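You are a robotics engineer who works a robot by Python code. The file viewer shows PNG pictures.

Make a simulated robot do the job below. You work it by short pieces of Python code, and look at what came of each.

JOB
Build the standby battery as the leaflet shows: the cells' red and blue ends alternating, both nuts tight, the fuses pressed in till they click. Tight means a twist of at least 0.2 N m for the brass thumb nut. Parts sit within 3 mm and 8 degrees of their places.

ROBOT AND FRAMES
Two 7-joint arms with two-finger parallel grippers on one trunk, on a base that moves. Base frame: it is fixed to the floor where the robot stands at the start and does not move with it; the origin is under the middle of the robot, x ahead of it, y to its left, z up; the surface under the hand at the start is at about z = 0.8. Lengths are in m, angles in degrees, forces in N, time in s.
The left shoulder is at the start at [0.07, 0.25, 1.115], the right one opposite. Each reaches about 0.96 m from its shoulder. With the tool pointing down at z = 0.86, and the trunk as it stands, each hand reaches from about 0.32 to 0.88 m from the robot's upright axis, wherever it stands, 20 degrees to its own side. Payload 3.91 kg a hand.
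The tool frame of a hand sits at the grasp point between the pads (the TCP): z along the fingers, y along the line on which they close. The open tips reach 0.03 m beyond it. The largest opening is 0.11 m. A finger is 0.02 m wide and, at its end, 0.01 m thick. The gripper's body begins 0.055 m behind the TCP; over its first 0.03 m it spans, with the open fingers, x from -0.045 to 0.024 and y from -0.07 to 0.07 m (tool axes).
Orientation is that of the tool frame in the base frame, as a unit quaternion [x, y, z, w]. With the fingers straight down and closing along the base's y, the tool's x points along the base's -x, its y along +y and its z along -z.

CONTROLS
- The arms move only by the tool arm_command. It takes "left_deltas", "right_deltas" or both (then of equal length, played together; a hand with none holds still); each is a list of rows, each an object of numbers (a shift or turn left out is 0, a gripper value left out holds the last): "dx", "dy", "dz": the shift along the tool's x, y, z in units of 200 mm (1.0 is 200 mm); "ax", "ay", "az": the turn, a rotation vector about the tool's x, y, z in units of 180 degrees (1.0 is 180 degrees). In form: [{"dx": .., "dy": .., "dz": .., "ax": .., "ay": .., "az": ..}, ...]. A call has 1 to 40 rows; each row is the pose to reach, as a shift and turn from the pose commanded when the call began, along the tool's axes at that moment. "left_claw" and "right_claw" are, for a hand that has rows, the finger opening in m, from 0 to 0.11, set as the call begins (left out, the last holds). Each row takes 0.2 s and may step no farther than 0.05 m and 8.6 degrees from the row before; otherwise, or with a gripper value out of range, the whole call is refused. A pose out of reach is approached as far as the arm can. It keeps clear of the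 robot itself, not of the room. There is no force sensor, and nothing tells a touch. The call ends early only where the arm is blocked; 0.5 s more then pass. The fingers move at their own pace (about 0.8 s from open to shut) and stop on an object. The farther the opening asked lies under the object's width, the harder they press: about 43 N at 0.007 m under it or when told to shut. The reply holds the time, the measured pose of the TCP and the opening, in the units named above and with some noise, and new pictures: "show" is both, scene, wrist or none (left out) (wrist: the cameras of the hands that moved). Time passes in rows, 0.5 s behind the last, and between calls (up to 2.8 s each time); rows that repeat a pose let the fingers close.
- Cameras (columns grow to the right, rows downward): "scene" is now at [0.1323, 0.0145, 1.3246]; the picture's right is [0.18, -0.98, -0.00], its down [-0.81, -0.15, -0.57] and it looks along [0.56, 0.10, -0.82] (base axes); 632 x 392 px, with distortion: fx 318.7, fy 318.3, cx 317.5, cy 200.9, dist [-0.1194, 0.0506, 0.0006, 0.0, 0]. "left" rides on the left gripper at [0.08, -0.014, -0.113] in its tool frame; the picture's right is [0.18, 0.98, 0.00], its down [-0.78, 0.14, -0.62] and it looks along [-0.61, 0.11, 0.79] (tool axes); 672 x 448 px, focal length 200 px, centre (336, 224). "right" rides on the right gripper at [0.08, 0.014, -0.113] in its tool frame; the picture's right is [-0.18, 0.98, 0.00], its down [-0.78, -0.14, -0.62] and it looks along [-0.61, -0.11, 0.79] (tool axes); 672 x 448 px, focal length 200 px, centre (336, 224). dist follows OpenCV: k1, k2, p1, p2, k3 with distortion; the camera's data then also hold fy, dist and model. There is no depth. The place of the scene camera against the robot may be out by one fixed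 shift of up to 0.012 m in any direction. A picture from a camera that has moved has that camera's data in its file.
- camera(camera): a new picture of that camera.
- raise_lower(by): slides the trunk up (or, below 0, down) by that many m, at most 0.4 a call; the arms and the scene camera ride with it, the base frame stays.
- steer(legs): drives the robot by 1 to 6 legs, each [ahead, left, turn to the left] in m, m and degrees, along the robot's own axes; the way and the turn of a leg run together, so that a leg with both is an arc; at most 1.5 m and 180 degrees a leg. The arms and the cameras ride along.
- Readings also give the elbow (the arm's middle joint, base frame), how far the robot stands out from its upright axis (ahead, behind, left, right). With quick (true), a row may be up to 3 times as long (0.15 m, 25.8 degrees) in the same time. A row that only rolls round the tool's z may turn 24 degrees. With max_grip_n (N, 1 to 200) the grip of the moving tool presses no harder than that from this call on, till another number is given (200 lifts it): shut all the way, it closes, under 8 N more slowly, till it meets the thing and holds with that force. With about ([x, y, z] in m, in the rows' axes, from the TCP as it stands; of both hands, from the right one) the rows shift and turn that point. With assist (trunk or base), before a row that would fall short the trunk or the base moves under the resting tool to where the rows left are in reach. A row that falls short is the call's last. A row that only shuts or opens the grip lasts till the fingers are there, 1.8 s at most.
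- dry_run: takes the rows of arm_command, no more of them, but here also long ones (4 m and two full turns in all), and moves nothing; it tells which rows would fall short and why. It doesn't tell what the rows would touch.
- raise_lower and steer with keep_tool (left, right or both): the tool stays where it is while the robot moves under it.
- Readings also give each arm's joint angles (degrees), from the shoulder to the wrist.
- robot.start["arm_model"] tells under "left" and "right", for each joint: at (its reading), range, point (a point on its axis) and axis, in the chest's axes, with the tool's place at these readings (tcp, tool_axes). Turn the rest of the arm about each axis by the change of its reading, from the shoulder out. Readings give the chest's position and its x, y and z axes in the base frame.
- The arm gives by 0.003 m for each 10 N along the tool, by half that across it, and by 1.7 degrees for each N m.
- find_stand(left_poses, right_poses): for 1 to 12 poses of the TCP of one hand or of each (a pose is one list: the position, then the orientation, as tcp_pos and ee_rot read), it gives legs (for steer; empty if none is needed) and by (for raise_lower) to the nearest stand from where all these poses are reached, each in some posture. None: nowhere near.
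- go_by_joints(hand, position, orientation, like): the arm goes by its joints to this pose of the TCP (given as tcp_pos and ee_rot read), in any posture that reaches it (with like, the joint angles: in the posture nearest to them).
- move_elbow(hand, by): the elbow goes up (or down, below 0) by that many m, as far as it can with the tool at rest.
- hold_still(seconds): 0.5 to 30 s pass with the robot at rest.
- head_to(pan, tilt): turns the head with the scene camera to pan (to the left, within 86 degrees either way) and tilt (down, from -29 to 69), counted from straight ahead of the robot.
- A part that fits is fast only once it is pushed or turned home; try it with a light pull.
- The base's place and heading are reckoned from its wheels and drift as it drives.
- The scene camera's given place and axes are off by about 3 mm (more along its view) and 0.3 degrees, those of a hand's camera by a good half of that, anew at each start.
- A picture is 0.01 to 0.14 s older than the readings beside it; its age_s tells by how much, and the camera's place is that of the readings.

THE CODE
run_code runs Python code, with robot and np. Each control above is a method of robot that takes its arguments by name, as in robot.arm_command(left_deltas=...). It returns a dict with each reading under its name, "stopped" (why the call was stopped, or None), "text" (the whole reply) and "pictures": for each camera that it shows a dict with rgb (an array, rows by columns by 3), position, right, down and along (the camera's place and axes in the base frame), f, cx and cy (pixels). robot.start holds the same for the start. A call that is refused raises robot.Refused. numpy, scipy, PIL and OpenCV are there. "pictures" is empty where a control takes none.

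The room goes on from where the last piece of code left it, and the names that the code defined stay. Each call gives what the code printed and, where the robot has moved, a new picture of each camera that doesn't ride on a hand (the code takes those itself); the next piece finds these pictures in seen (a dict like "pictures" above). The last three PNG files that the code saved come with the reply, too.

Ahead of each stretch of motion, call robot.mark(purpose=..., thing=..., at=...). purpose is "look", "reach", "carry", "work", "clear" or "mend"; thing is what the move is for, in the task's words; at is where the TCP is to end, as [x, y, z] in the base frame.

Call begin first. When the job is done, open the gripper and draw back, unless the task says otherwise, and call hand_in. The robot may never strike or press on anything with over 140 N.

Request:
begin()

```text
The code runs in /workdir/runs/start0.
time_s: 0.0
left_tcp_pos: [0.5311, 0.2832, 1.131]
left_ee_rot: [0.0, 1.0, -0.001, -0.001]
left_width: 0.11
left_joint angles: [98.4, 51.6, -68.7, 104.9, 103.1, -115.2, 57.2]
left_elbow: [0.3256, 0.5545, 1.161]
right_tcp_pos: [0.4541, -0.2119, 1.0827]
right_ee_rot: [0.0, 1.0, 0.0, 0.0]
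right_width: 0.1099
right_joint angles: [87.4, 47.1, -59.4, 121.3, -75.9, 115.2, -103.2]
right_elbow: [0.3558, -0.534, 1.1114]
trunk travel left (down, up): [-0.55, 0.39]
robot x, y, heading: [0.0015, 0.0003, -0.3]
stands out: [0.586, 0.29, 0.634, 0.613]
chest position: [0.0051, 0.0002, 1.1145]
chest axes: [[1.0, 0.0, -0.0037], [0.0, 1.0, -0.0002], [0.0037, 0.0002, 1.0]]
head pan, tilt: [10.4, 55.2]
at 0 s; pictures: scene
```

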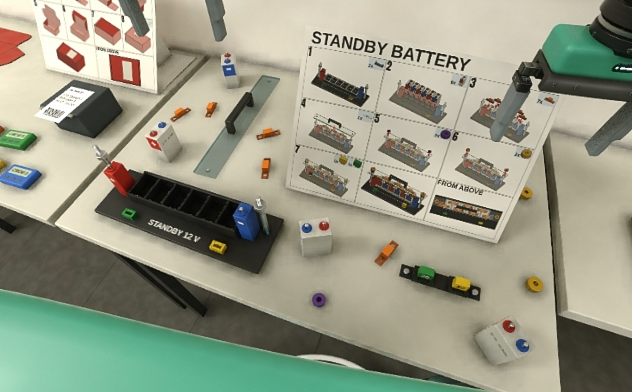

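```python
from PIL import Image
import cv2, json
print(robot.start.keys())
print(robot.start['text'] if 'text' in robot.start else '')
print(robot.start['arm_model'])
P={}
for c in ['scene','left','right']:
    r=robot.camera(camera=c)
    p=r['pictures'][c]; P[c]=p
    print(c,{k:v for k,v in p.items() if k!='rgb'})
    Image.fromarray(p['rgb']).save(f'{c}0.png')
im=Image.fromarray(P['scene']['rgb'])
im.crop((280,20,560,250)).resize((1400,1150),Image.LANCZOS).save('leaf.png')
Image.fromarray(P['left']['rgb']).resize((1344,896),Image.LANCZOS).save('l.png')
Image.fromarray(P['right']['rgb']).resize((1344,896),Image.LANCZOS).save('r.png')
```

```text
dict_keys(['stopped', 'text', 'time_s', 'left_tcp_pos', 'left_ee_rot', 'left_width', 'left_joint angles', 'left_elbow', 'right_tcp_pos', 'right_ee_rot', 'right_width', 'right_joint angles', 'right_elbow', 'trunk travel left (down, up)', 'robot x, y, heading', 'stands out', 'chest position', 'chest axes', 'head pan, tilt', 'pictures', 'arm_model'])
time_s: 0.0
left_tcp_pos: [0.5311, 0.2832, 1.131]
left_ee_rot: [0.0, 1.0, -0.001, -0.001]
left_width: 0.11
left_joint angles: [98.4, 51.6, -68.7, 104.9, 103.1, -115.2, 57.2]
left_elbow: [0.3256, 0.5545, 1.161]
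right_tcp_pos: [0.4541, -0.2119, 1.0827]
right_ee_rot: [0.0, 1.0, 0.0, 0.0]
right_width: 0.1099
right_joint angles: [87.4, 47.1, -59.4, 121.3, -75.9, 115.2, -103.2]
right_elbow: [0.3558, -0.534, 1.1114]
trunk travel left (down, up): [-0.55, 0.39]
robot x, y, heading: [0.0015, 0.0003, -0.3]
stands out: [0.586, 0.29, 0.634, 0.613]
chest position: [0.0051, 0.0002, 1.1145]
chest axes: [[1.0, 0.0, -0.0037], [0.0, 1.0, -0.0002], [0.0037, 0.0002, 1.0]]
head pan, tilt: [10.4, 55.2]
{'left': {'at': [98.42, 51.57, -68.7, 104.85, 103.12, -115.22, 57.2], 'range': [[-66.0, 170.0], [-23.0, 147.0], [-147.0, 147.0], [2.0, 144.0], [-164.0, 164.0], [-115.0, 115.0], [-172.0, 172.0]], 'point': [[0.0659, 0.1742, 0.0006], [0.0659, 0.2498, 0.0006], [0.1396, 0.3438, 0.0118], [0.325, 0.5516, 0.0474], [0.398, 0.4737, 0.1024], [0.5206, 0.2823, 0.2103], [0.5209, 0.2823, 0.1553]], 'axis': [[0.0, -1.0, -0.0002], [-0.1501, -0.0002, 0.9887], [-0.6145, -0.7834, -0.0935], [0.4212, -0.2256, -0.8784], [-0.4872, 0.7606, -0.429], [-0.8406, -0.5416, -0.0055], [-0.0064, -0.0003, 1.0]], 'slides': [False, False, False, False, False, False, False], 'tcp': [0.5218, 0.2824, 0.0203], 'tool_axes': [[-1.0, 0.0001, -0.0064], [0.0001, 1.0, 0.0003], [0.0064, 0.0003, -1.0]]}, 'right': {'at': [87.35, 47.14, -59.4, 121.32, -75.95, 115.17, -103.19], 'range': [[-66.0, 170.0], [-23.0, 147.0], [-147.0, 147.0], [2.0, 144.0], [-164.0, 164.0], [-115.0, 115.0], [-172.0, 172.0]], 'point': [[0.0659, -0.1746, 0.0005], [0.0659, -0.2502, 0.0005], [0.1474, -0.3382, -0.003], [0.3508, -0.5317, -0.0015], [0.3933, -0.4338, 0.0536], [0.4445, -0.2121, 0.1609], [0.4449, -0.2121, 0.1059]], 'axis': [[0.0, -1.0, -0.0002], [-0.0425, 0.0002, -0.9991], [0.6796, -0.733, -0.0291], [-0.3362, -0.3464, 0.8758], [0.2038, 0.8811, 0.4267], [-0.9736, 0.2282,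 -0.0063], [0.0064, 0.0001, -1.0]], 'slides': [False, False, False, False, False, False, False], 'tcp': [0.4458, -0.2121, -0.0291], 'tool_axes': [[-1.0, -0.0001, -0.0064], [-0.0001, 1.0, 0.0001], [0.0064, 0.0001, -1.0]]}}
scene {'position': array([0.1323, 0.0145, 1.3246]), 'right': array([ 1.811e-01, -9.835e-01, -5.000e-04]), 'down': array([-0.81  , -0.1488, -0.5672]), 'along': array([ 0.5578,  0.1031, -0.8236]), 'f': 318.7, 'cx': 317.5, 'cy': 200.9, 'fy': 318.3, 'dist': array([-0.1194,  0.0506,  0.0006,  0.    ,  0.    ]), 'model': 'radial', 'age_s': 0.096}
left {'position': array([0.4496, 0.2692, 1.2439]), 'right': array([-1.783e-01,  9.840e-01,  7.000e-04]), 'down': array([0.7763, 0.1403, 0.6145]), 'along': array([ 0.6046,  0.1101, -0.7888]), 'f': 199.5, 'cx': 336.0, 'cy': 224.0, 'age_s': 0.113}
right {'position': array([ 0.3748, -0.1972,  1.1953]), 'right': array([ 0.1791,  0.9838, -0.0013]), 'down': array([ 0.7769, -0.1407,  0.6138]), 'along': array([ 0.6036, -0.1109, -0.7894]), 'f': 199.5, 'cx': 336.0, 'cy': 224.0, 'age_s': 0.11}
at 0 s; pictures: leaf.png, l.png, r.png
```

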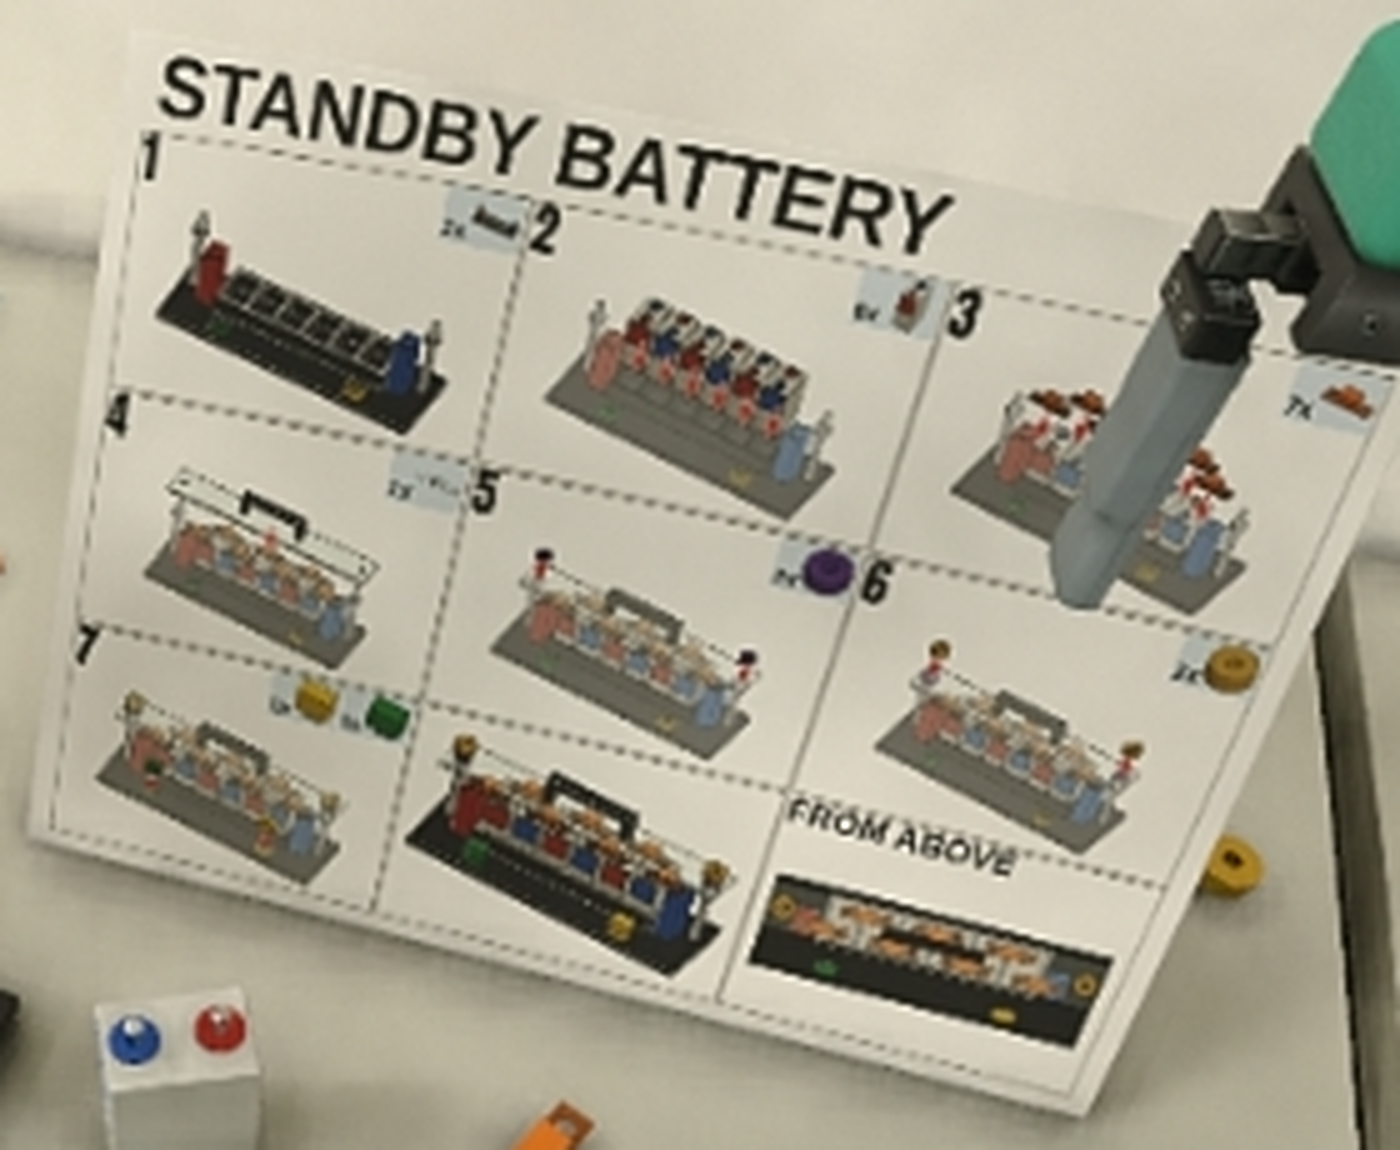

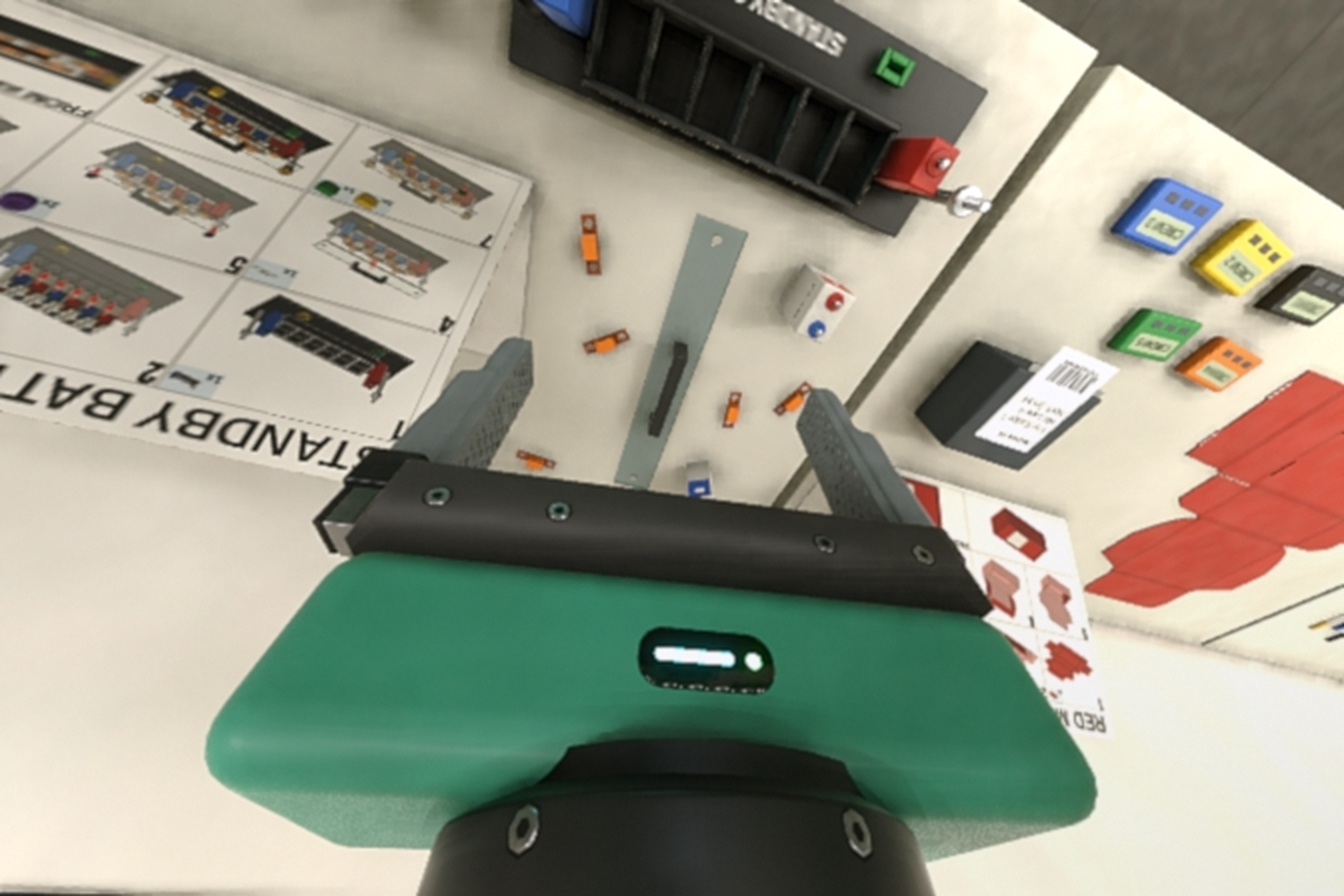

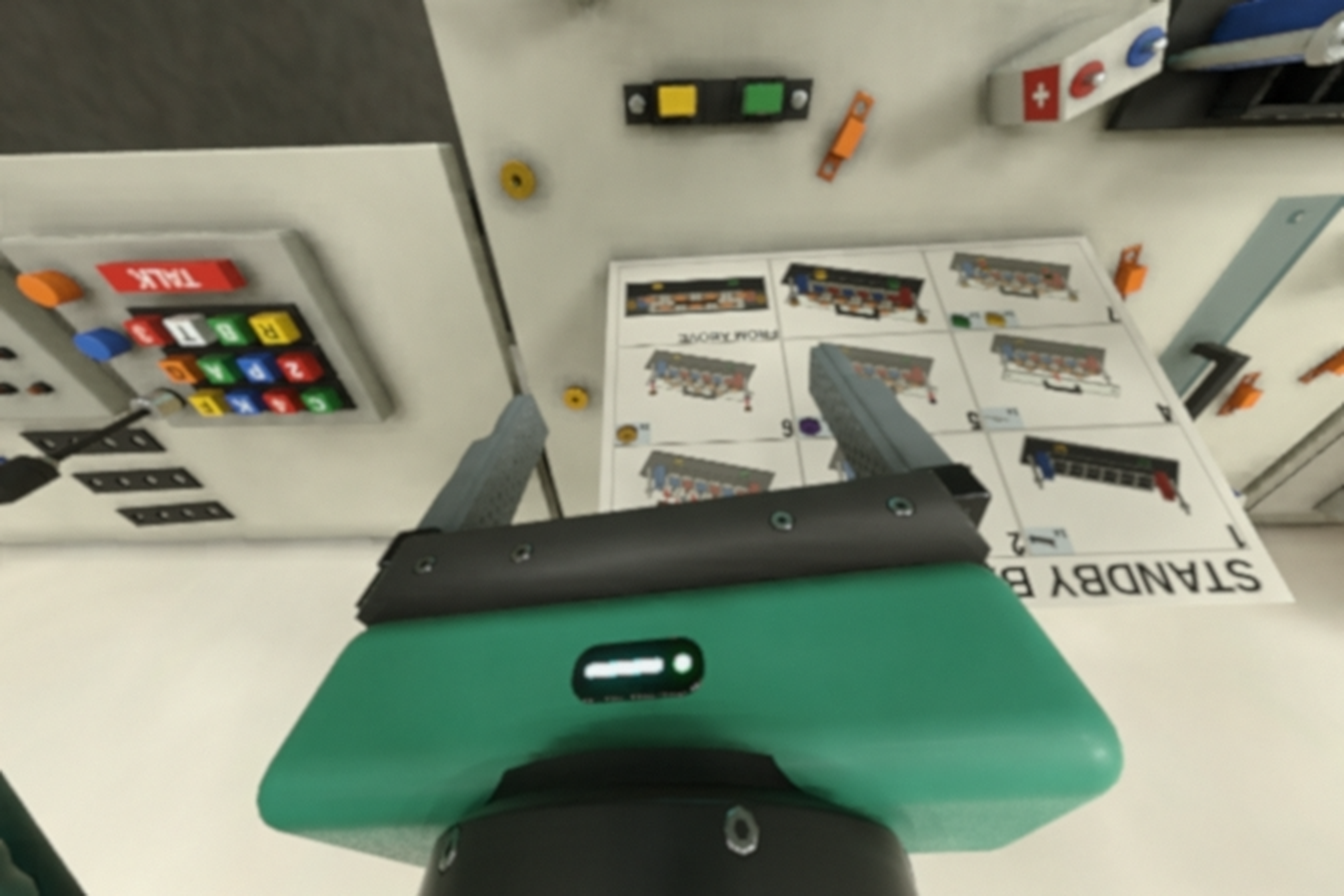

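```python
import time
from scipy.spatial.transform import Rotation as Rot, Slerp
np.set_printoptions(precision=4,suppress=True,linewidth=160)
def shot(c,n=1):
    ps=[robot.camera(camera=c)['pictures'][c] for i in range(n)]
    p=dict(ps[-1])
    p['rgb']=np.mean([q['rgb'].astype(np.float32) for q in ps],0).round().astype(np.uint8)
    for k in ['position','right','down','along']:
        p[k]=np.mean([q[k] for q in ps],0)
    p['name']=c
    return p
def Kd(p):
    K=np.array([[p['f'],0,p['cx']],[0,p.get('fy',p['f']),p['cy']],[0,0,1.]])
    return K,np.array(p.get('dist',np.zeros(5)),float)
def Rc(p):
    M=np.stack([p['right'],p['down'],p['along']],1)
    U,_,Vt=np.linalg.svd(M); return U@Vt
def ray(p,uv):
    K,d=Kd(p)
    x=cv2.undistortPointsIter(np.array(uv,float).reshape(-1,1,2),K,d,None,None,(3,50,1e-9)).reshape(-1,2)
    v=np.c_[x,np.ones(len(x))]@Rc(p).T
    v/=np.linalg.norm(v,axis=1)[:,None]
    return v[0] if np.ndim(uv)==1 else v
def onz(p,uv,z):
    v=ray(p,uv); o=p['position']
    t=(z-o[2])/v[...,2]
    return o+v*np.expand_dims(t,-1)
def proj(p,X):
    X=np.array(X,float); one=X.ndim==1
    Xc=(X.reshape(-1,3)-p['position'])@Rc(p)
    K,d=Kd(p)
    x=Xc[:,0]/Xc[:,2]; y=Xc[:,1]/Xc[:,2]; r2=x*x+y*y
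    k=1+d[0]*r2+d[1]*r2*r2+d[4]*r2**3
    xd=x*k+2*d[2]*x*y+d[3]*(r2+2*x*x); yd=y*k+d[2]*(r2+2*y*y)+2*d[3]*x*y
    uv=np.c_[K[0,0]*xd+K[0,2],K[1,1]*yd+K[1,2]]
    return uv[0] if one else uv
def tri(obs):
    A=np.zeros((3,3));b=np.zeros(3)
    for p,uv in obs:
        v=ray(p,uv);M=np.eye(3)-np.outer(v,v);A+=M;b+=M@p['position']
    X=np.linalg.solve(A,b)
    return X,[np.round(proj(p,X)-uv,1) for p,uv in obs]
def crop(p,box,s,name,pts=None,segs=None,grid=True,gamma=1.0):
    x0,y0,x1,y1=[int(v) for v in box]
    rgb=p['rgb']
    if gamma!=1: rgb=(255*(rgb/255.)**gamma).astype(np.uint8)
    im=Image.fromarray(rgb).crop((x0,y0,x1,y1)).resize(((x1-x0)*s,(y1-y0)*s),Image.BICUBIC)
    a=np.array(im)
    T=lambda q:(int(round(((q[0]-x0+.5)*s-.5)*16)),int(round(((q[1]-y0+.5)*s-.5)*16)))
    if grid:
        st=10 if s>=5 else (20 if s>=3 else 50)
        for x in range((x0//st+1)*st,x1,st):
            X=int((x-x0+.5)*s); cv2.line(a,(X,0),(X,8),(255,0,255),1); cv2.putText(a,str(x),(X-12,20),0,.4,(255,0,255),1,cv2.LINE_AA)
        for y in range((y0//st+1)*st,y1,st):
            Y=int((y-y0+.5)*s); cv2.line(a,(0,Y),(8,Y),(255,0,255),1); cv2.putText(a,str(y),(10,Y+4),0,.4,(255,0,255),1,cv2.LINE_AA)
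    if pts is not None:
        for q in np.reshape(pts,(-1,2)):
            if np.all(np.abs(q)<5000): cv2.circle(a,T(q),32,(0,255,0),-1,cv2.LINE_AA,4)
    if segs is not None:
        for sg in segs:
            for q0,q1 in zip(sg[:-1],sg[1:]):
                if np.all(np.abs(q0)<5000) and np.all(np.abs(q1)<5000): cv2.line(a,T(q0),T(q1),(0,255,255),1,cv2.LINE_AA,4)
    if name: Image.fromarray(a).save(name)
    return a
t=time.time()
S0=shot('scene',6);L0=shot('left',6);R0=shot('right',6)
print(time.time()-t, robot.camera(camera='scene')['time_s'])
crop(S0,(80,130,300,290),6,'a.png',gamma=0.7)
crop(S0,(280,180,580,380),5,'b.png')
crop(S0,(130,40,310,190),7,'c.png')
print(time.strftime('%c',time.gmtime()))
```

```text
Traceback (most recent call last):
  File "code2", line 68, in <module>
    print(time.time()-t, robot.camera(camera='scene')['time_s'])
                         ~~~~~~~~~~~~~~~~~~~~~~~~~~~~^^^^^^^^^^
KeyError: 'time_s'
at 0 s; pictures: none, as the robot has not moved
```

```python
crop(S0,(80,130,300,290),6,'a.png',gamma=0.7)
crop(S0,(280,180,580,380),5,'b.png')
crop(S0,(130,40,310,190),7,'c.png')
print(robot.camera(camera='scene').keys())
```

```text
dict_keys(['stopped', 'text', 'taken', 'pictures'])
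at 0 s; pictures: a.png, b.png, c.png
```

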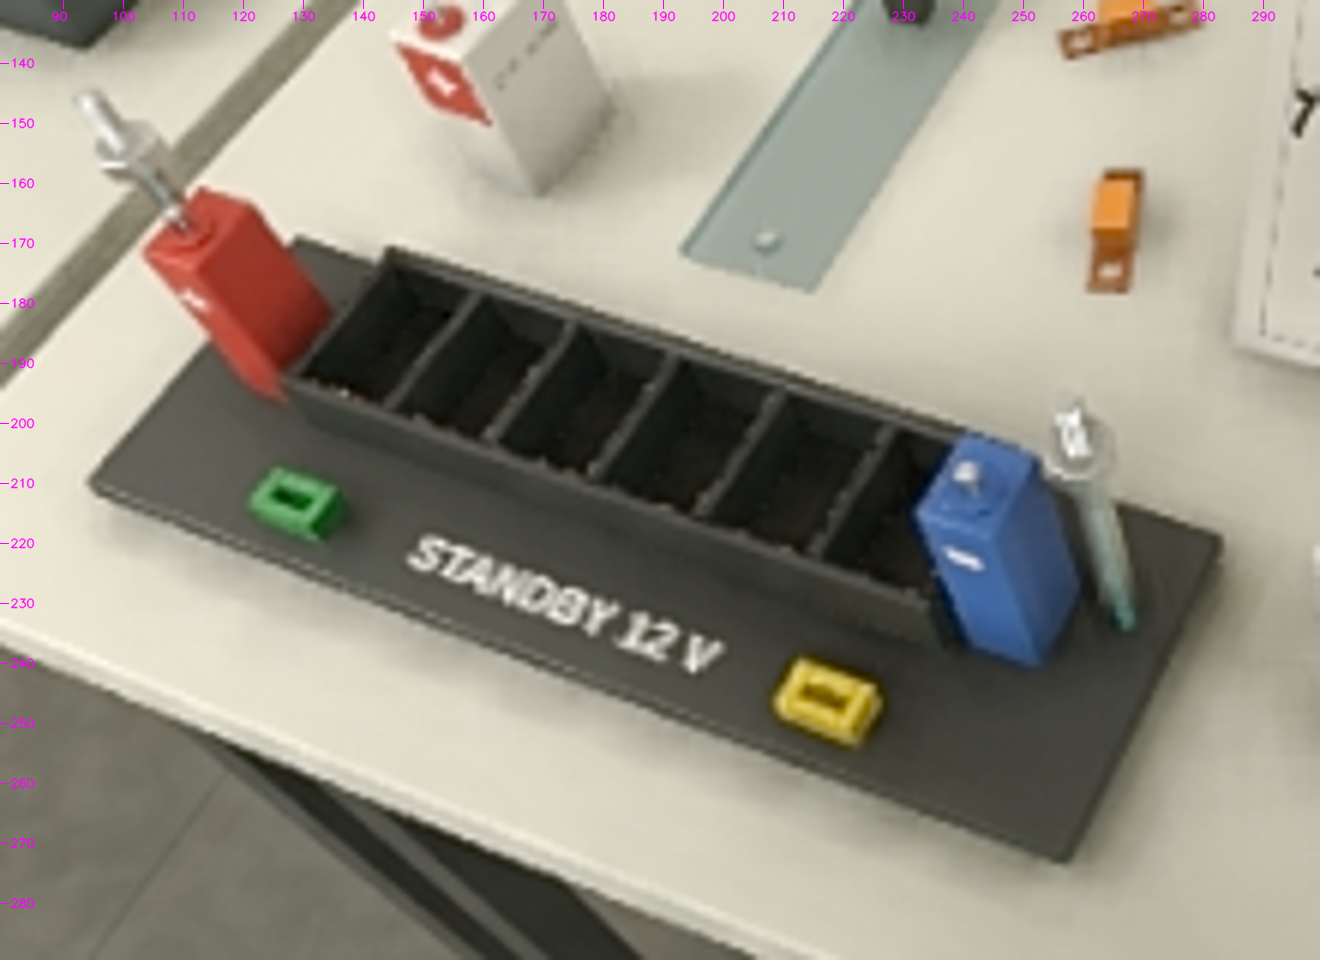

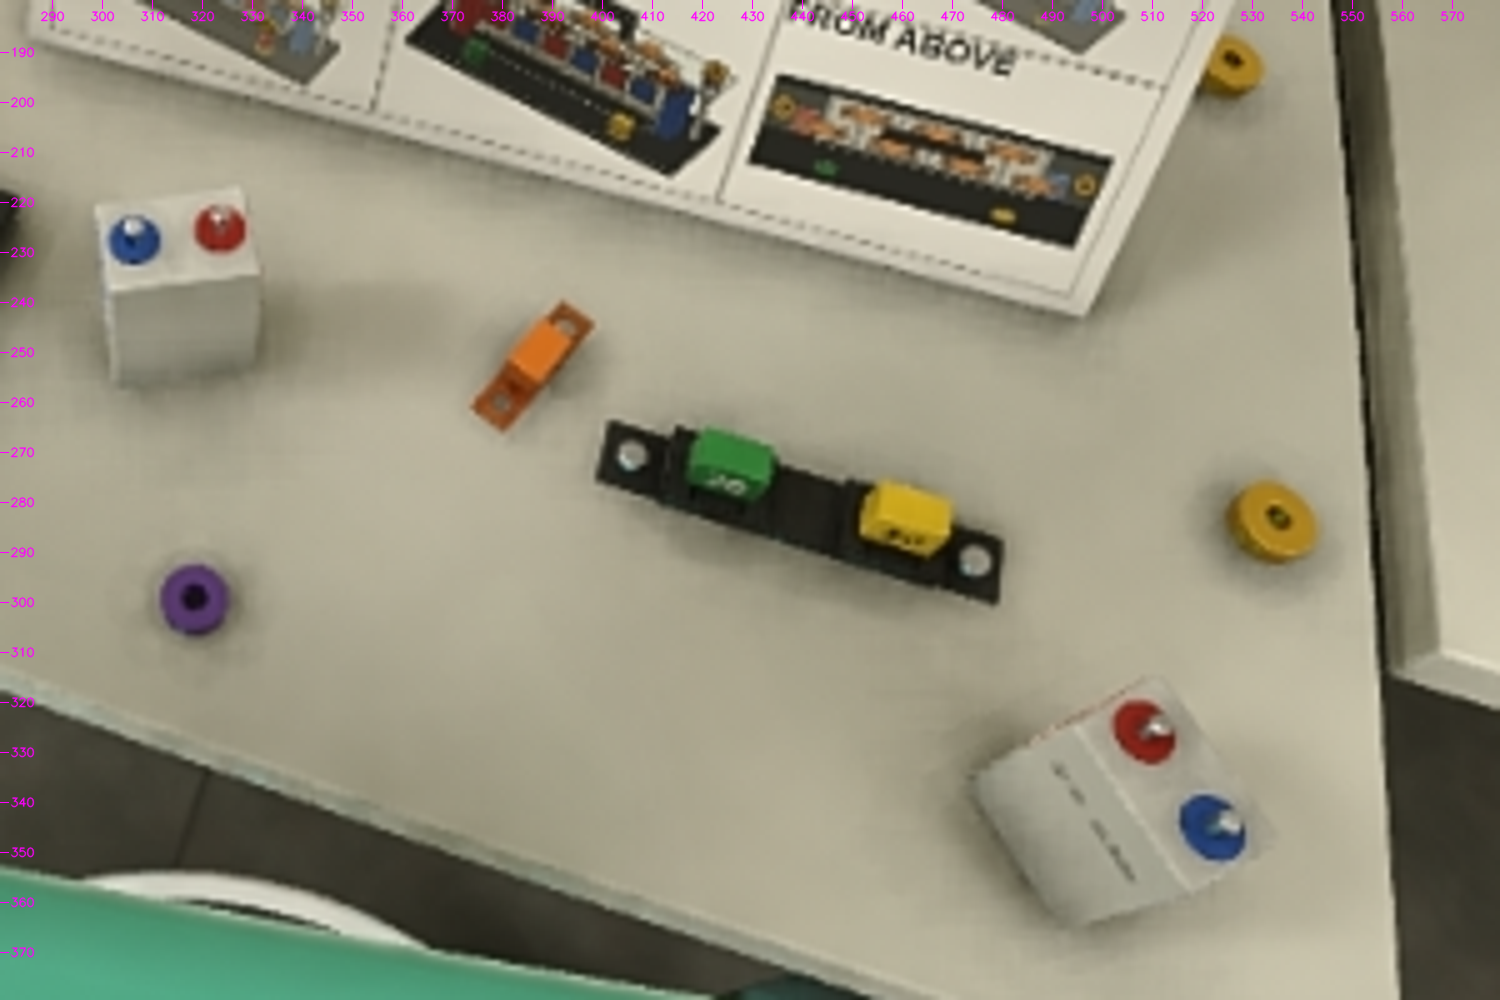

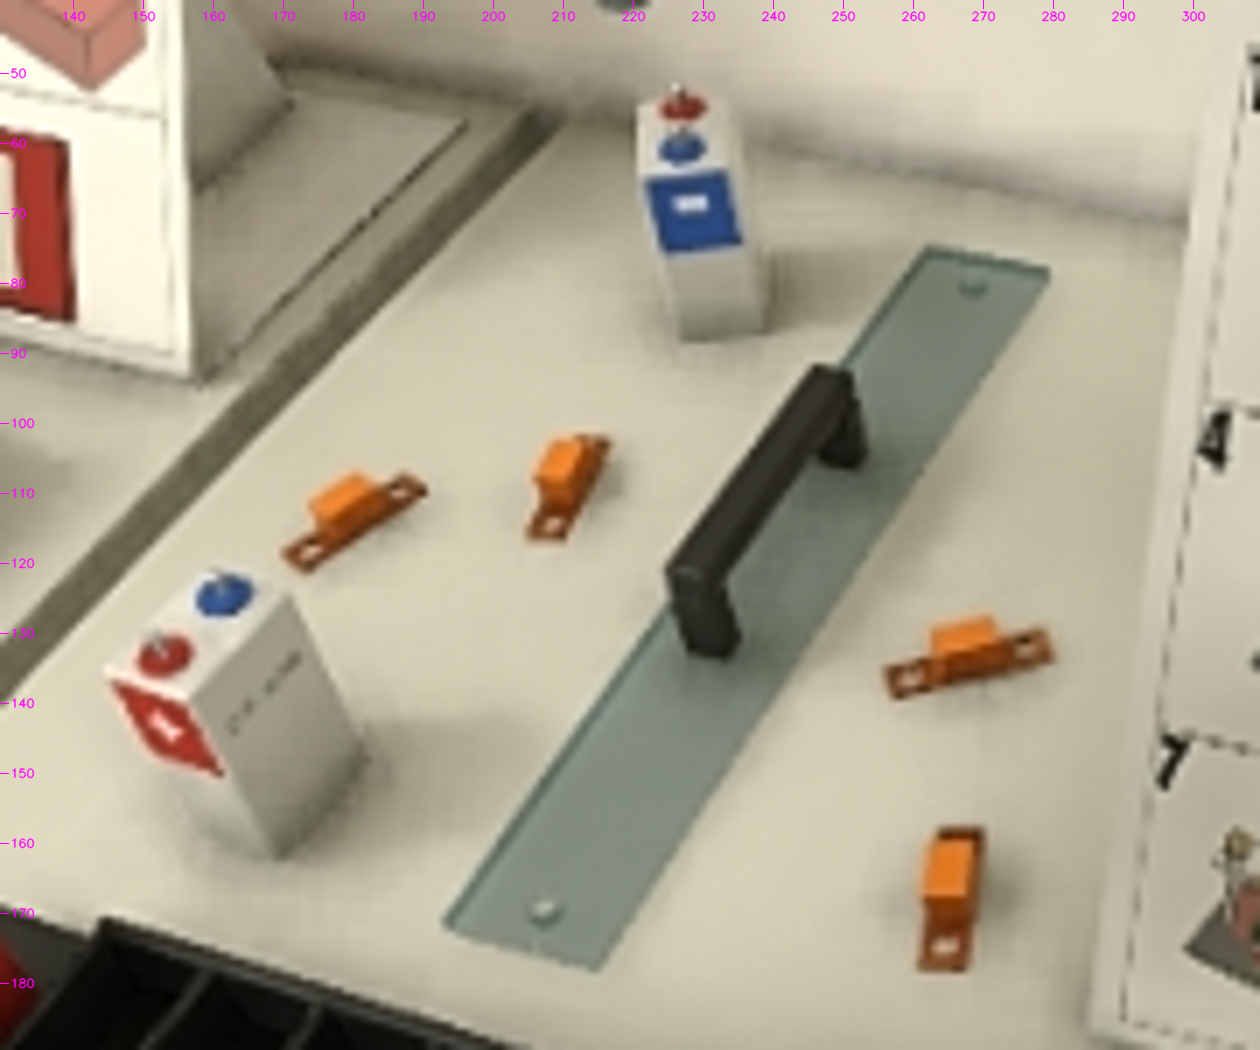

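```python
crop(L0,(240,0,510,130),5,'a.png',gamma=0.7)
crop(L0,(230,90,450,260),6,'b.png')
crop(R0,(220,0,672,220),3,'c.png')
```

```text
at 0 s; pictures: a.png, b.png, c.png
```

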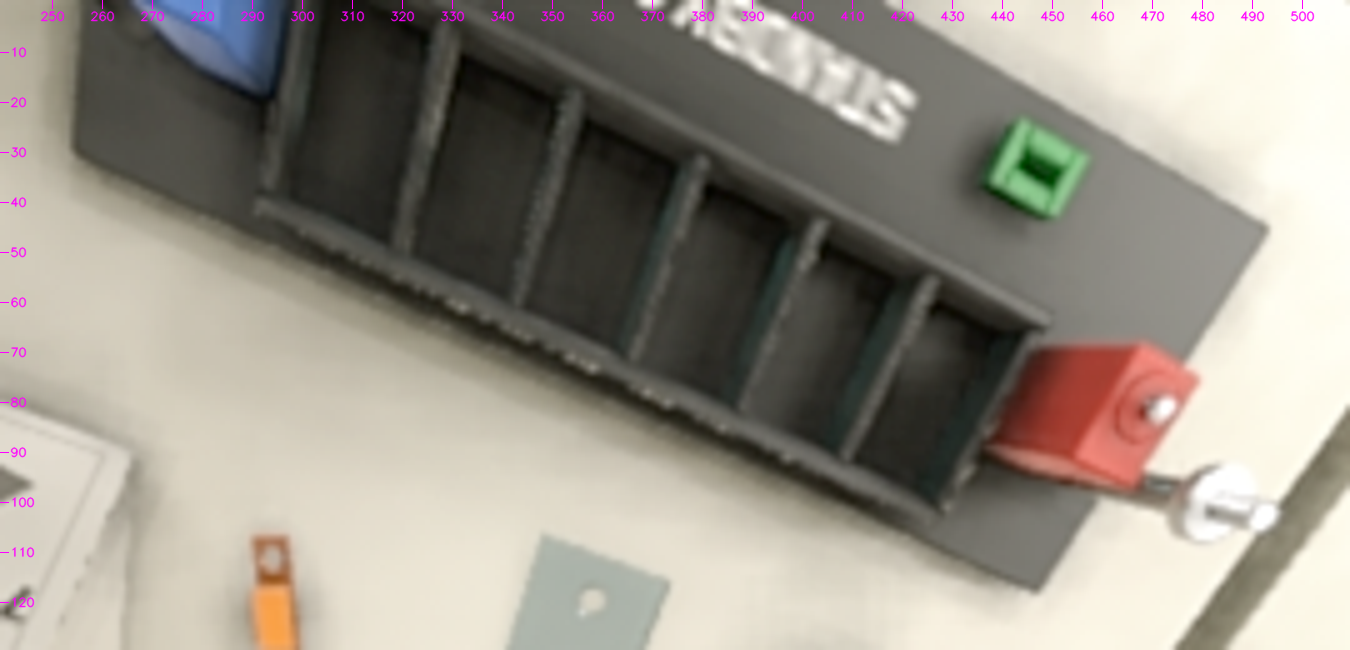

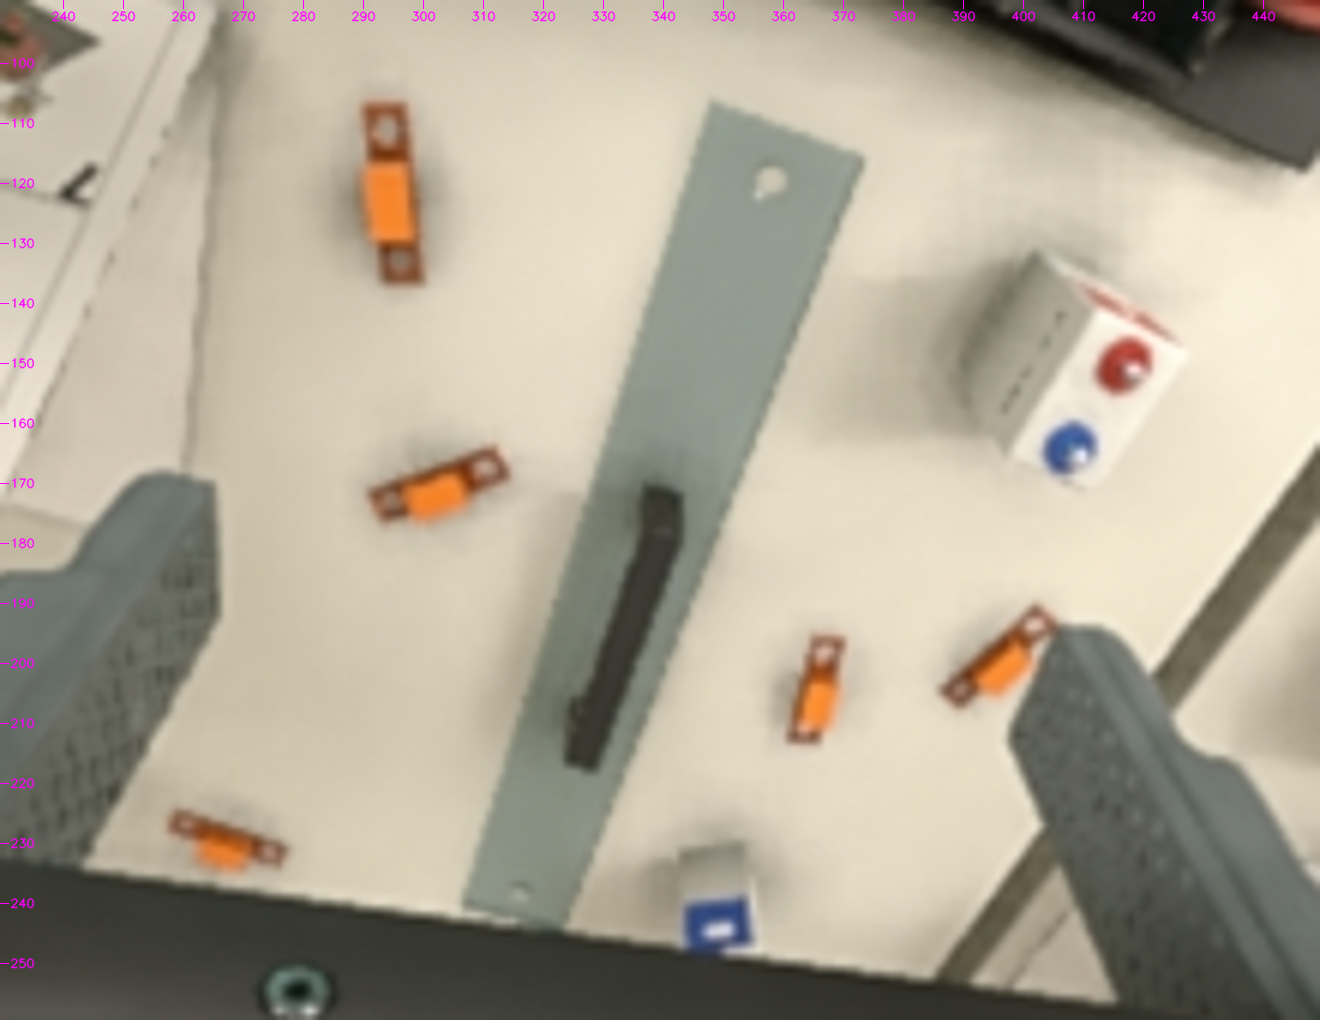

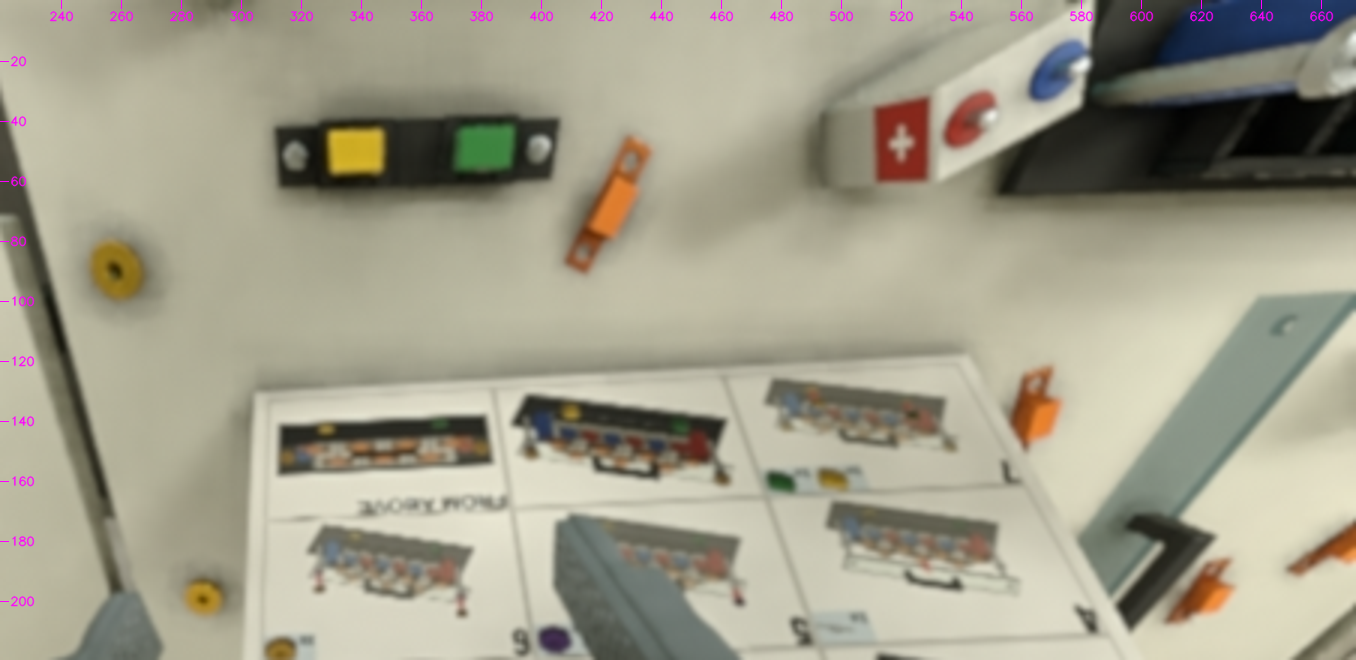

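```python
def T(n,*o):
    X,e=tri(o);print(n,X,[tuple(x) for x in e]);return X
T('coverhole',(S0,(207.2,169.4)),(L0,(358,119.7)),(R0,(648,108.5)))
T('coverhole2',(S0,(268.5,80.5)),(L0,(316.3,238)))
T('link a h1',(S0,(264.5,174.6)),(L0,(293.8,111.2)),(R0,(565,127.5)))
T('link b h1',(S0,(259.7,136.3)),(L0,(310.5,167.3)))
T('link c h1',(S0,(208,114.8)),(L0,(366.9,198.2)))
T('link d h1',(S0,(173.8,118.3)),(L0,(402.3,193.6)))
T('plate FL',(S0,(94.5,209.8)),(L0,(493,45.2)))
T('plate BL',(S0,(129,169)),(L0,(447,117.5)))
T('plate BR',(S0,(283.2,219)),(L0,(254.3,30)),(R0,(553,64)))
T('red post',(S0,(108.5,165)),(L0,(472,81)))
T('stud L',(S0,(94.5,146)),(L0,(492.5,102.5)))
T('green sock',(S0,(128,212)),(L0,(447.5,33)))
T('cellA red',(S0,(153,133)),(L0,(416.8,150.3)))
T('cellA blue',(S0,(161.5,124.6)),(L0,(407.8,164)))
T('cellC red',(S0,(323.5,225.4)),(R0,(543,39.5)))
T('cellC blue',(S0,(306.4,227.6)),(R0,(572.5,23.5)))
T('nut1',(S0,(535.3,283)),(R0,(257.7,90)))
T('nut2',(S0,(526.2,191.5)),(R0,(287,199.5)))
T('fuse g',(S0,(426,270)),(R0,(381,48.7)))
T('fuse y',(S0,(461.5,281)),(R0,(338,50)))
T('screw',(S0,(405.8,270.4)),(R0,(399,49)))
T('screw',(S0,(474.5,291.6)),(R0,(318,51.5)))
T('link e h',(S0,(379.8,260)),(R0,(430.3,53)))
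T('link e h2',(S0,(392.7,245)),(R0,(413.8,84)))
T('leaf BL',(S0,(285.5,187)),(R0,(542,117.7)),(L0,(266,90)))
T('leaf BR',(S0,(497,242.5)),(R0,(304.5,130.5)))
T('leaf TL',(S0,(306,26)),(R0,(647,301)))
T('tray BL',(S0,(144,171)),(L0,(427,104)))
T('tray FL',(S0,(126.5,191.7)),(L0,(449.5,63.5)))
```

```text
coverhole [0.5239 0.3282 0.7993] [(np.float64(1.2), np.float64(1.2)), (np.float64(0.1), np.float64(1.5)), (np.float64(3.2), np.float64(-1.0))]
coverhole2 [0.8423 0.2814 0.8132] [(np.float64(-0.4), np.float64(0.5)), (np.float64(-0.4), np.float64(0.4))]
link a h1 [0.5314 0.2004 0.8004] [(np.float64(1.0), np.float64(1.1)), (np.float64(0.2), np.float64(1.4)), (np.float64(2.2), np.float64(-0.8))]
link b h1 [0.6337 0.2433 0.8099] [(np.float64(-0.4), np.float64(0.3)), (np.float64(-0.4), np.float64(0.3))]
link c h1 [0.6867 0.3917 0.8108] [(np.float64(0.3), np.float64(-0.1)), (np.float64(0.3), np.float64(-0.2))]
link d h1 [0.6582 0.472  0.8132] [(np.float64(-0.1), np.float64(0.0)), (np.float64(-0.1), np.float64(0.0))]
plate FL [0.3753 0.5123 0.8159] [(np.float64(0.4), np.float64(-0.0)), (np.float64(0.5), np.float64(-0.2))]
plate BL [0.4836 0.4917 0.8197] [(np.float64(0.6), np.float64(-0.0)), (np.float64(0.7), np.float64(-0.2))]
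plate BR [0.4279 0.1334 0.8047] [(np.float64(1.1), np.float64(1.7)), (np.float64(0.2), np.float64(2.4)), (np.float64(3.2), np.float64(-0.9))]
red post [0.4287 0.4596 0.9015] [(np.float64(0.5), np.float64(0.0)), (np.float64(0.7), np.float64(-0.2))]
stud L [0.4473 0.4858 0.9282] [(np.float64(0.2), np.float64(0.0)), (np.float64(0.3), np.float64(-0.1))]
green sock [0.3773 0.4284 0.8289] [(np.float64(0.4), np.float64(-0.0)), (np.float64(0.6), np.float64(-0.3))]
cellA red [0.5362 0.4314 0.8845] [(np.float64(0.3), np.float64(-0.0)), (np.float64(0.3), np.float64(-0.1))]
cellA blue [0.5627 0.4255 0.8844] [(np.float64(0.2), np.float64(-0.0)), (np.float64(0.3), np.float64(-0.1))]
cellC red [0.3925 0.0522 0.8706] [(np.float64(0.2), np.float64(0.5)), (np.float64(0.5), np.float64(0.6))]
cellC blue [0.3834 0.0791 0.8709] [(np.float64(0.2), np.float64(0.4)), (np.float64(0.4), np.float64(0.4))]
nut1 [ 0.3786 -0.3262  0.8097] [(np.float64(0.1), np.float64(0.1)), (np.float64(0.1), np.float64(0.1))]
nut2 [ 0.58   -0.3448  0.8139] [(np.float64(0.2), np.float64(0.2)), (np.float64(0.2), np.float64(0.1))]
fuse g [ 0.365  -0.1301  0.8218] [(np.float64(0.6), np.float64(0.7)), (np.float64(0.9), np.float64(0.8))]
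fuse y [ 0.3553 -0.1901  0.8219] [(np.float64(0.6), np.float64(0.5)), (np.float64(0.8), np.float64(0.6))]
screw [ 0.3691 -0.1002  0.7994] [(np.float64(0.3), np.float64(0.4)), (np.float64(0.5), np.float64(0.4))]
screw [ 0.3498 -0.2203  0.7998] [(np.float64(0.2), np.float64(0.1)), (np.float64(0.2), np.float64(0.2))]
link e h [ 0.3821 -0.0532  0.7976] [(np.float64(0.2), np.float64(0.4)), (np.float64(0.3), np.float64(0.4))]
link e h2 [ 0.4174 -0.0749  0.7954] [(np.float64(0.2), np.float64(0.4)), (np.float64(0.3), np.float64(0.4))]
leaf BL [0.5053 0.1486 0.8037] [(np.float64(0.7), np.float64(0.9)), (np.float64(1.7), np.float64(-0.8)), (np.float64(0.0), np.float64(1.5))]
leaf BR [ 0.4516 -0.2695  0.805 ] [(np.float64(0.2), np.float64(0.1)), (np.float64(0.2), np.float64(0.1))]
leaf TL [0.6593 0.1316 1.0628] [(np.float64(-0.0), np.float64(0.6)), (np.float64(0.5), np.float64(0.8))]
tray BL [0.4684 0.4349 0.8424] [(np.float64(0.7), np.float64(-0.1)), (np.float64(0.8), np.float64(-0.3))]
tray FL [0.4116 0.4427 0.8452] [(np.float64(0.3), np.float64(-0.0)), (np.float64(0.3), np.float64(-0.1))]
at 0 s; pictures: none, as the robot has not moved
```

```python
from scipy.optimize import least_squares
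np.set_printoptions(legacy='1.25')
OBS={
'coverhole':[('S',(207.2,169.4)),('L',(358,119.7)),('R',(648,108.5))],
'coverhole2':[('S',(268.5,80.5)),('L',(316.3,238))],
'la':[('S',(264.5,174.6)),('L',(293.8,111.2)),('R',(565,127.5))],
'lb':[('S',(259.7,136.3)),('L',(310.5,167.3))],
'lc':[('S',(208,114.8)),('L',(366.9,198.2))],
'ld':[('S',(173.8,118.3)),('L',(402.3,193.6))],
'pFL':[('S',(94.5,209.8)),('L',(493,45.2))],
'pBL':[('S',(129,169)),('L',(447,117.5))],
'pBR':[('S',(283.2,219)),('L',(254.3,30)),('R',(553,64))],
'studL':[('S',(94.5,146)),('L',(492.5,102.5))],
'Ar':[('S',(153,133)),('L',(416.8,150.3))],
'Ab':[('S',(161.5,124.6)),('L',(407.8,164))],
'Cr':[('S',(323.5,225.4)),('R',(543,39.5))],
'Cb':[('S',(306.4,227.6)),('R',(572.5,23.5))],
'nut1':[('S',(535.3,283)),('R',(257.7,90))],
'nut2':[('S',(526.2,191.5)),('R',(287,199.5))],
's1':[('S',(405.8,270.4)),('R',(399,49))],
's2':[('S',(474.5,291.6)),('R',(318,51.5))],
'le':[('S',(379.8,260)),('R',(430.3,53))],
'le2':[('S',(392.7,245)),('R',(413.8,84))],
'leafBL':[('S',(285.5,187)),('R',(542,117.7)),('L',(266,90))],
'leafBR':[('S',(497,242.5)),('R',(304.5,130.5))],
'leafTL':[('S',(306,26)),('R',(647,301))],
}
def adj(p,d):
    q=dict(p);R=Rc(p)
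    q['position']=p['position']+R@d[:3]
    R2=R@Rot.from_rotvec(d[3:6]).as_matrix()
    q['right'],q['down'],q['along']=R2.T
    return q
cams={'S':S0,'L':L0,'R':R0}
names=list(OBS)
X0=np.array([tri([(cams[c],uv) for c,uv in OBS[n]])[0] for n in names])
def res(x):
    cs={c:adj(cams[c],x[6*i:6*i+6]) for i,c in enumerate('SLR')}
    X=x[18:].reshape(-1,3);r=[]
    for n,Xi in zip(names,X):
        for c,uv in OBS[n]: r+=list((proj(cs[c],Xi)-uv)/0.4)
    r+=list(x[:3]/0.007)+list(x[3:6]/np.radians(.25))
    for o in (6,12): r+=list(x[o:o+3]/0.0015)+list(x[o+3:o+6]/np.radians(.15))
    zs=np.array([X[names.index(n),2] for n in ['la','lb','lc','ld','le','le2']]); r+=list((zs-zs.mean())/0.0005)
    zs=np.array([X[names.index(n),2] for n in ['Ar','Ab','Cr','Cb']]); r+=list((zs-zs.mean())/0.0005)
    return np.array(r)
s=least_squares(res,np.r_[np.zeros(18),X0.ravel()],x_scale=0.001)
print(s.cost,len(s.fun)-len(s.x))
for i in range(3): print(s.x[6*i:6*i+3]*1000,np.degrees(s.x[6*i+3:6*i+6]))
for n,X in zip(names,s.x[18:].reshape(-1,3)): print(n,X)
CAL={'scene':s.x[:6].copy(),'left':s.x[6:12].copy(),'right':s.x[12:18].copy()}
def C(p): return adj(p,CAL[p['name']])
def ortho(p,xr,yr,z,res=0.001,gamma=1.0,name=None,grid=0.05,pts=None,segs=None):
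    xs=np.arange(xr[1],xr[0],-res);ys=np.arange(yr[1],yr[0],-res)
    Y,X=np.meshgrid(ys,xs)
    Pn=np.c_[X.ravel(),Y.ravel(),np.full(X.size,z)]
    uv=proj(p,Pn); 
    Xc=(Pn-p['position'])@Rc(p)
    uv[(Xc[:,2]<0.01)|(np.hypot(Xc[:,0],Xc[:,1])>2.2*Xc[:,2])]=-10
    uv=uv.reshape(X.shape+(2,)).astype(np.float32)
    rgb=p['rgb'] if gamma==1 else (255*(p['rgb']/255.)**gamma).astype(np.uint8)
    a=cv2.remap(rgb,uv[...,0],uv[...,1],cv2.INTER_CUBIC)
    if grid:
        for x in np.arange(np.ceil(xr[0]/grid)*grid,xr[1],grid):
            r=int(round((xr[1]-x)/res));cv2.line(a,(0,r),(8,r),(255,0,255),1);cv2.putText(a,f'{x:.3f}',(10,r+4),0,.4,(255,0,255),1,cv2.LINE_AA)
        for y in np.arange(np.ceil(yr[0]/grid)*grid,yr[1],grid):
            c=int(round((yr[1]-y)/res));cv2.line(a,(c,0),(c,8),(255,0,255),1);cv2.putText(a,f'{y:.3f}',(c-18,20),0,.4,(255,0,255),1,cv2.LINE_AA)
    Tq=lambda q:(int(round((yr[1]-q[1])/res*16)),int(round((xr[1]-q[0])/res*16)))
    if pts is not None:
        for q in pts: cv2.circle(a,Tq(q),32,(0,255,0),-1,cv2.LINE_AA,4)
    if segs is not None:
        for sg in segs:
            for q0,q1 in zip(sg[:-1],sg[1:]): cv2.line(a,Tq(q0),Tq(q1),(0,255,255),1,cv2.LINE_AA,4)
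    if name: Image.fromarray(a).save(name)
    return a
for p,n in ((S0,'a'),(L0,'b'),(R0,'c')): ortho(C(p),(0.1,1.05),(-0.6,0.75),0.8,name=n+'.png',grid=0.1)
```

```text
15.645730386225756 41
[1.5954 1.0105 1.9432] [-0.1057  0.0502 -0.1366]
[-0.3313  0.7208  1.1329] [-0.0977  0.0016 -0.0874]
[-0.0716 -0.7183 -1.2561] [0.0786 0.0727 0.0497]
coverhole [0.5236 0.3275 0.7987]
coverhole2 [0.8526 0.2826 0.8029]
la [0.5311 0.1997 0.8002]
lb [0.6394 0.2434 0.8003]
lc [0.694  0.3947 0.8002]
ld [0.6663 0.4779 0.8003]
pFL [0.3762 0.5152 0.808 ]
pBL [0.4866 0.4955 0.8101]
pBR [0.4276 0.1326 0.804 ]
studL [0.4491 0.4892 0.9211]
Ar [0.5407 0.4352 0.8746]
Ab [0.5677 0.4293 0.8745]
Cr [0.3899 0.05   0.8744]
Cb [0.3809 0.0768 0.8745]
nut1 [ 0.3767 -0.3248  0.8132]
nut2 [ 0.5764 -0.3432  0.8167]
s1 [ 0.3668 -0.1007  0.8034]
s2 [ 0.3479 -0.2197  0.8035]
le [ 0.3798 -0.054   0.8005]
le2 [ 0.4145 -0.0758  0.8002]
leafBL [0.505  0.1481 0.8033]
leafBR [ 0.449  -0.2685  0.8083]
leafTL [0.6544 0.1289 1.0639]
at 0 s; pictures: a.png, b.png, c.png
```

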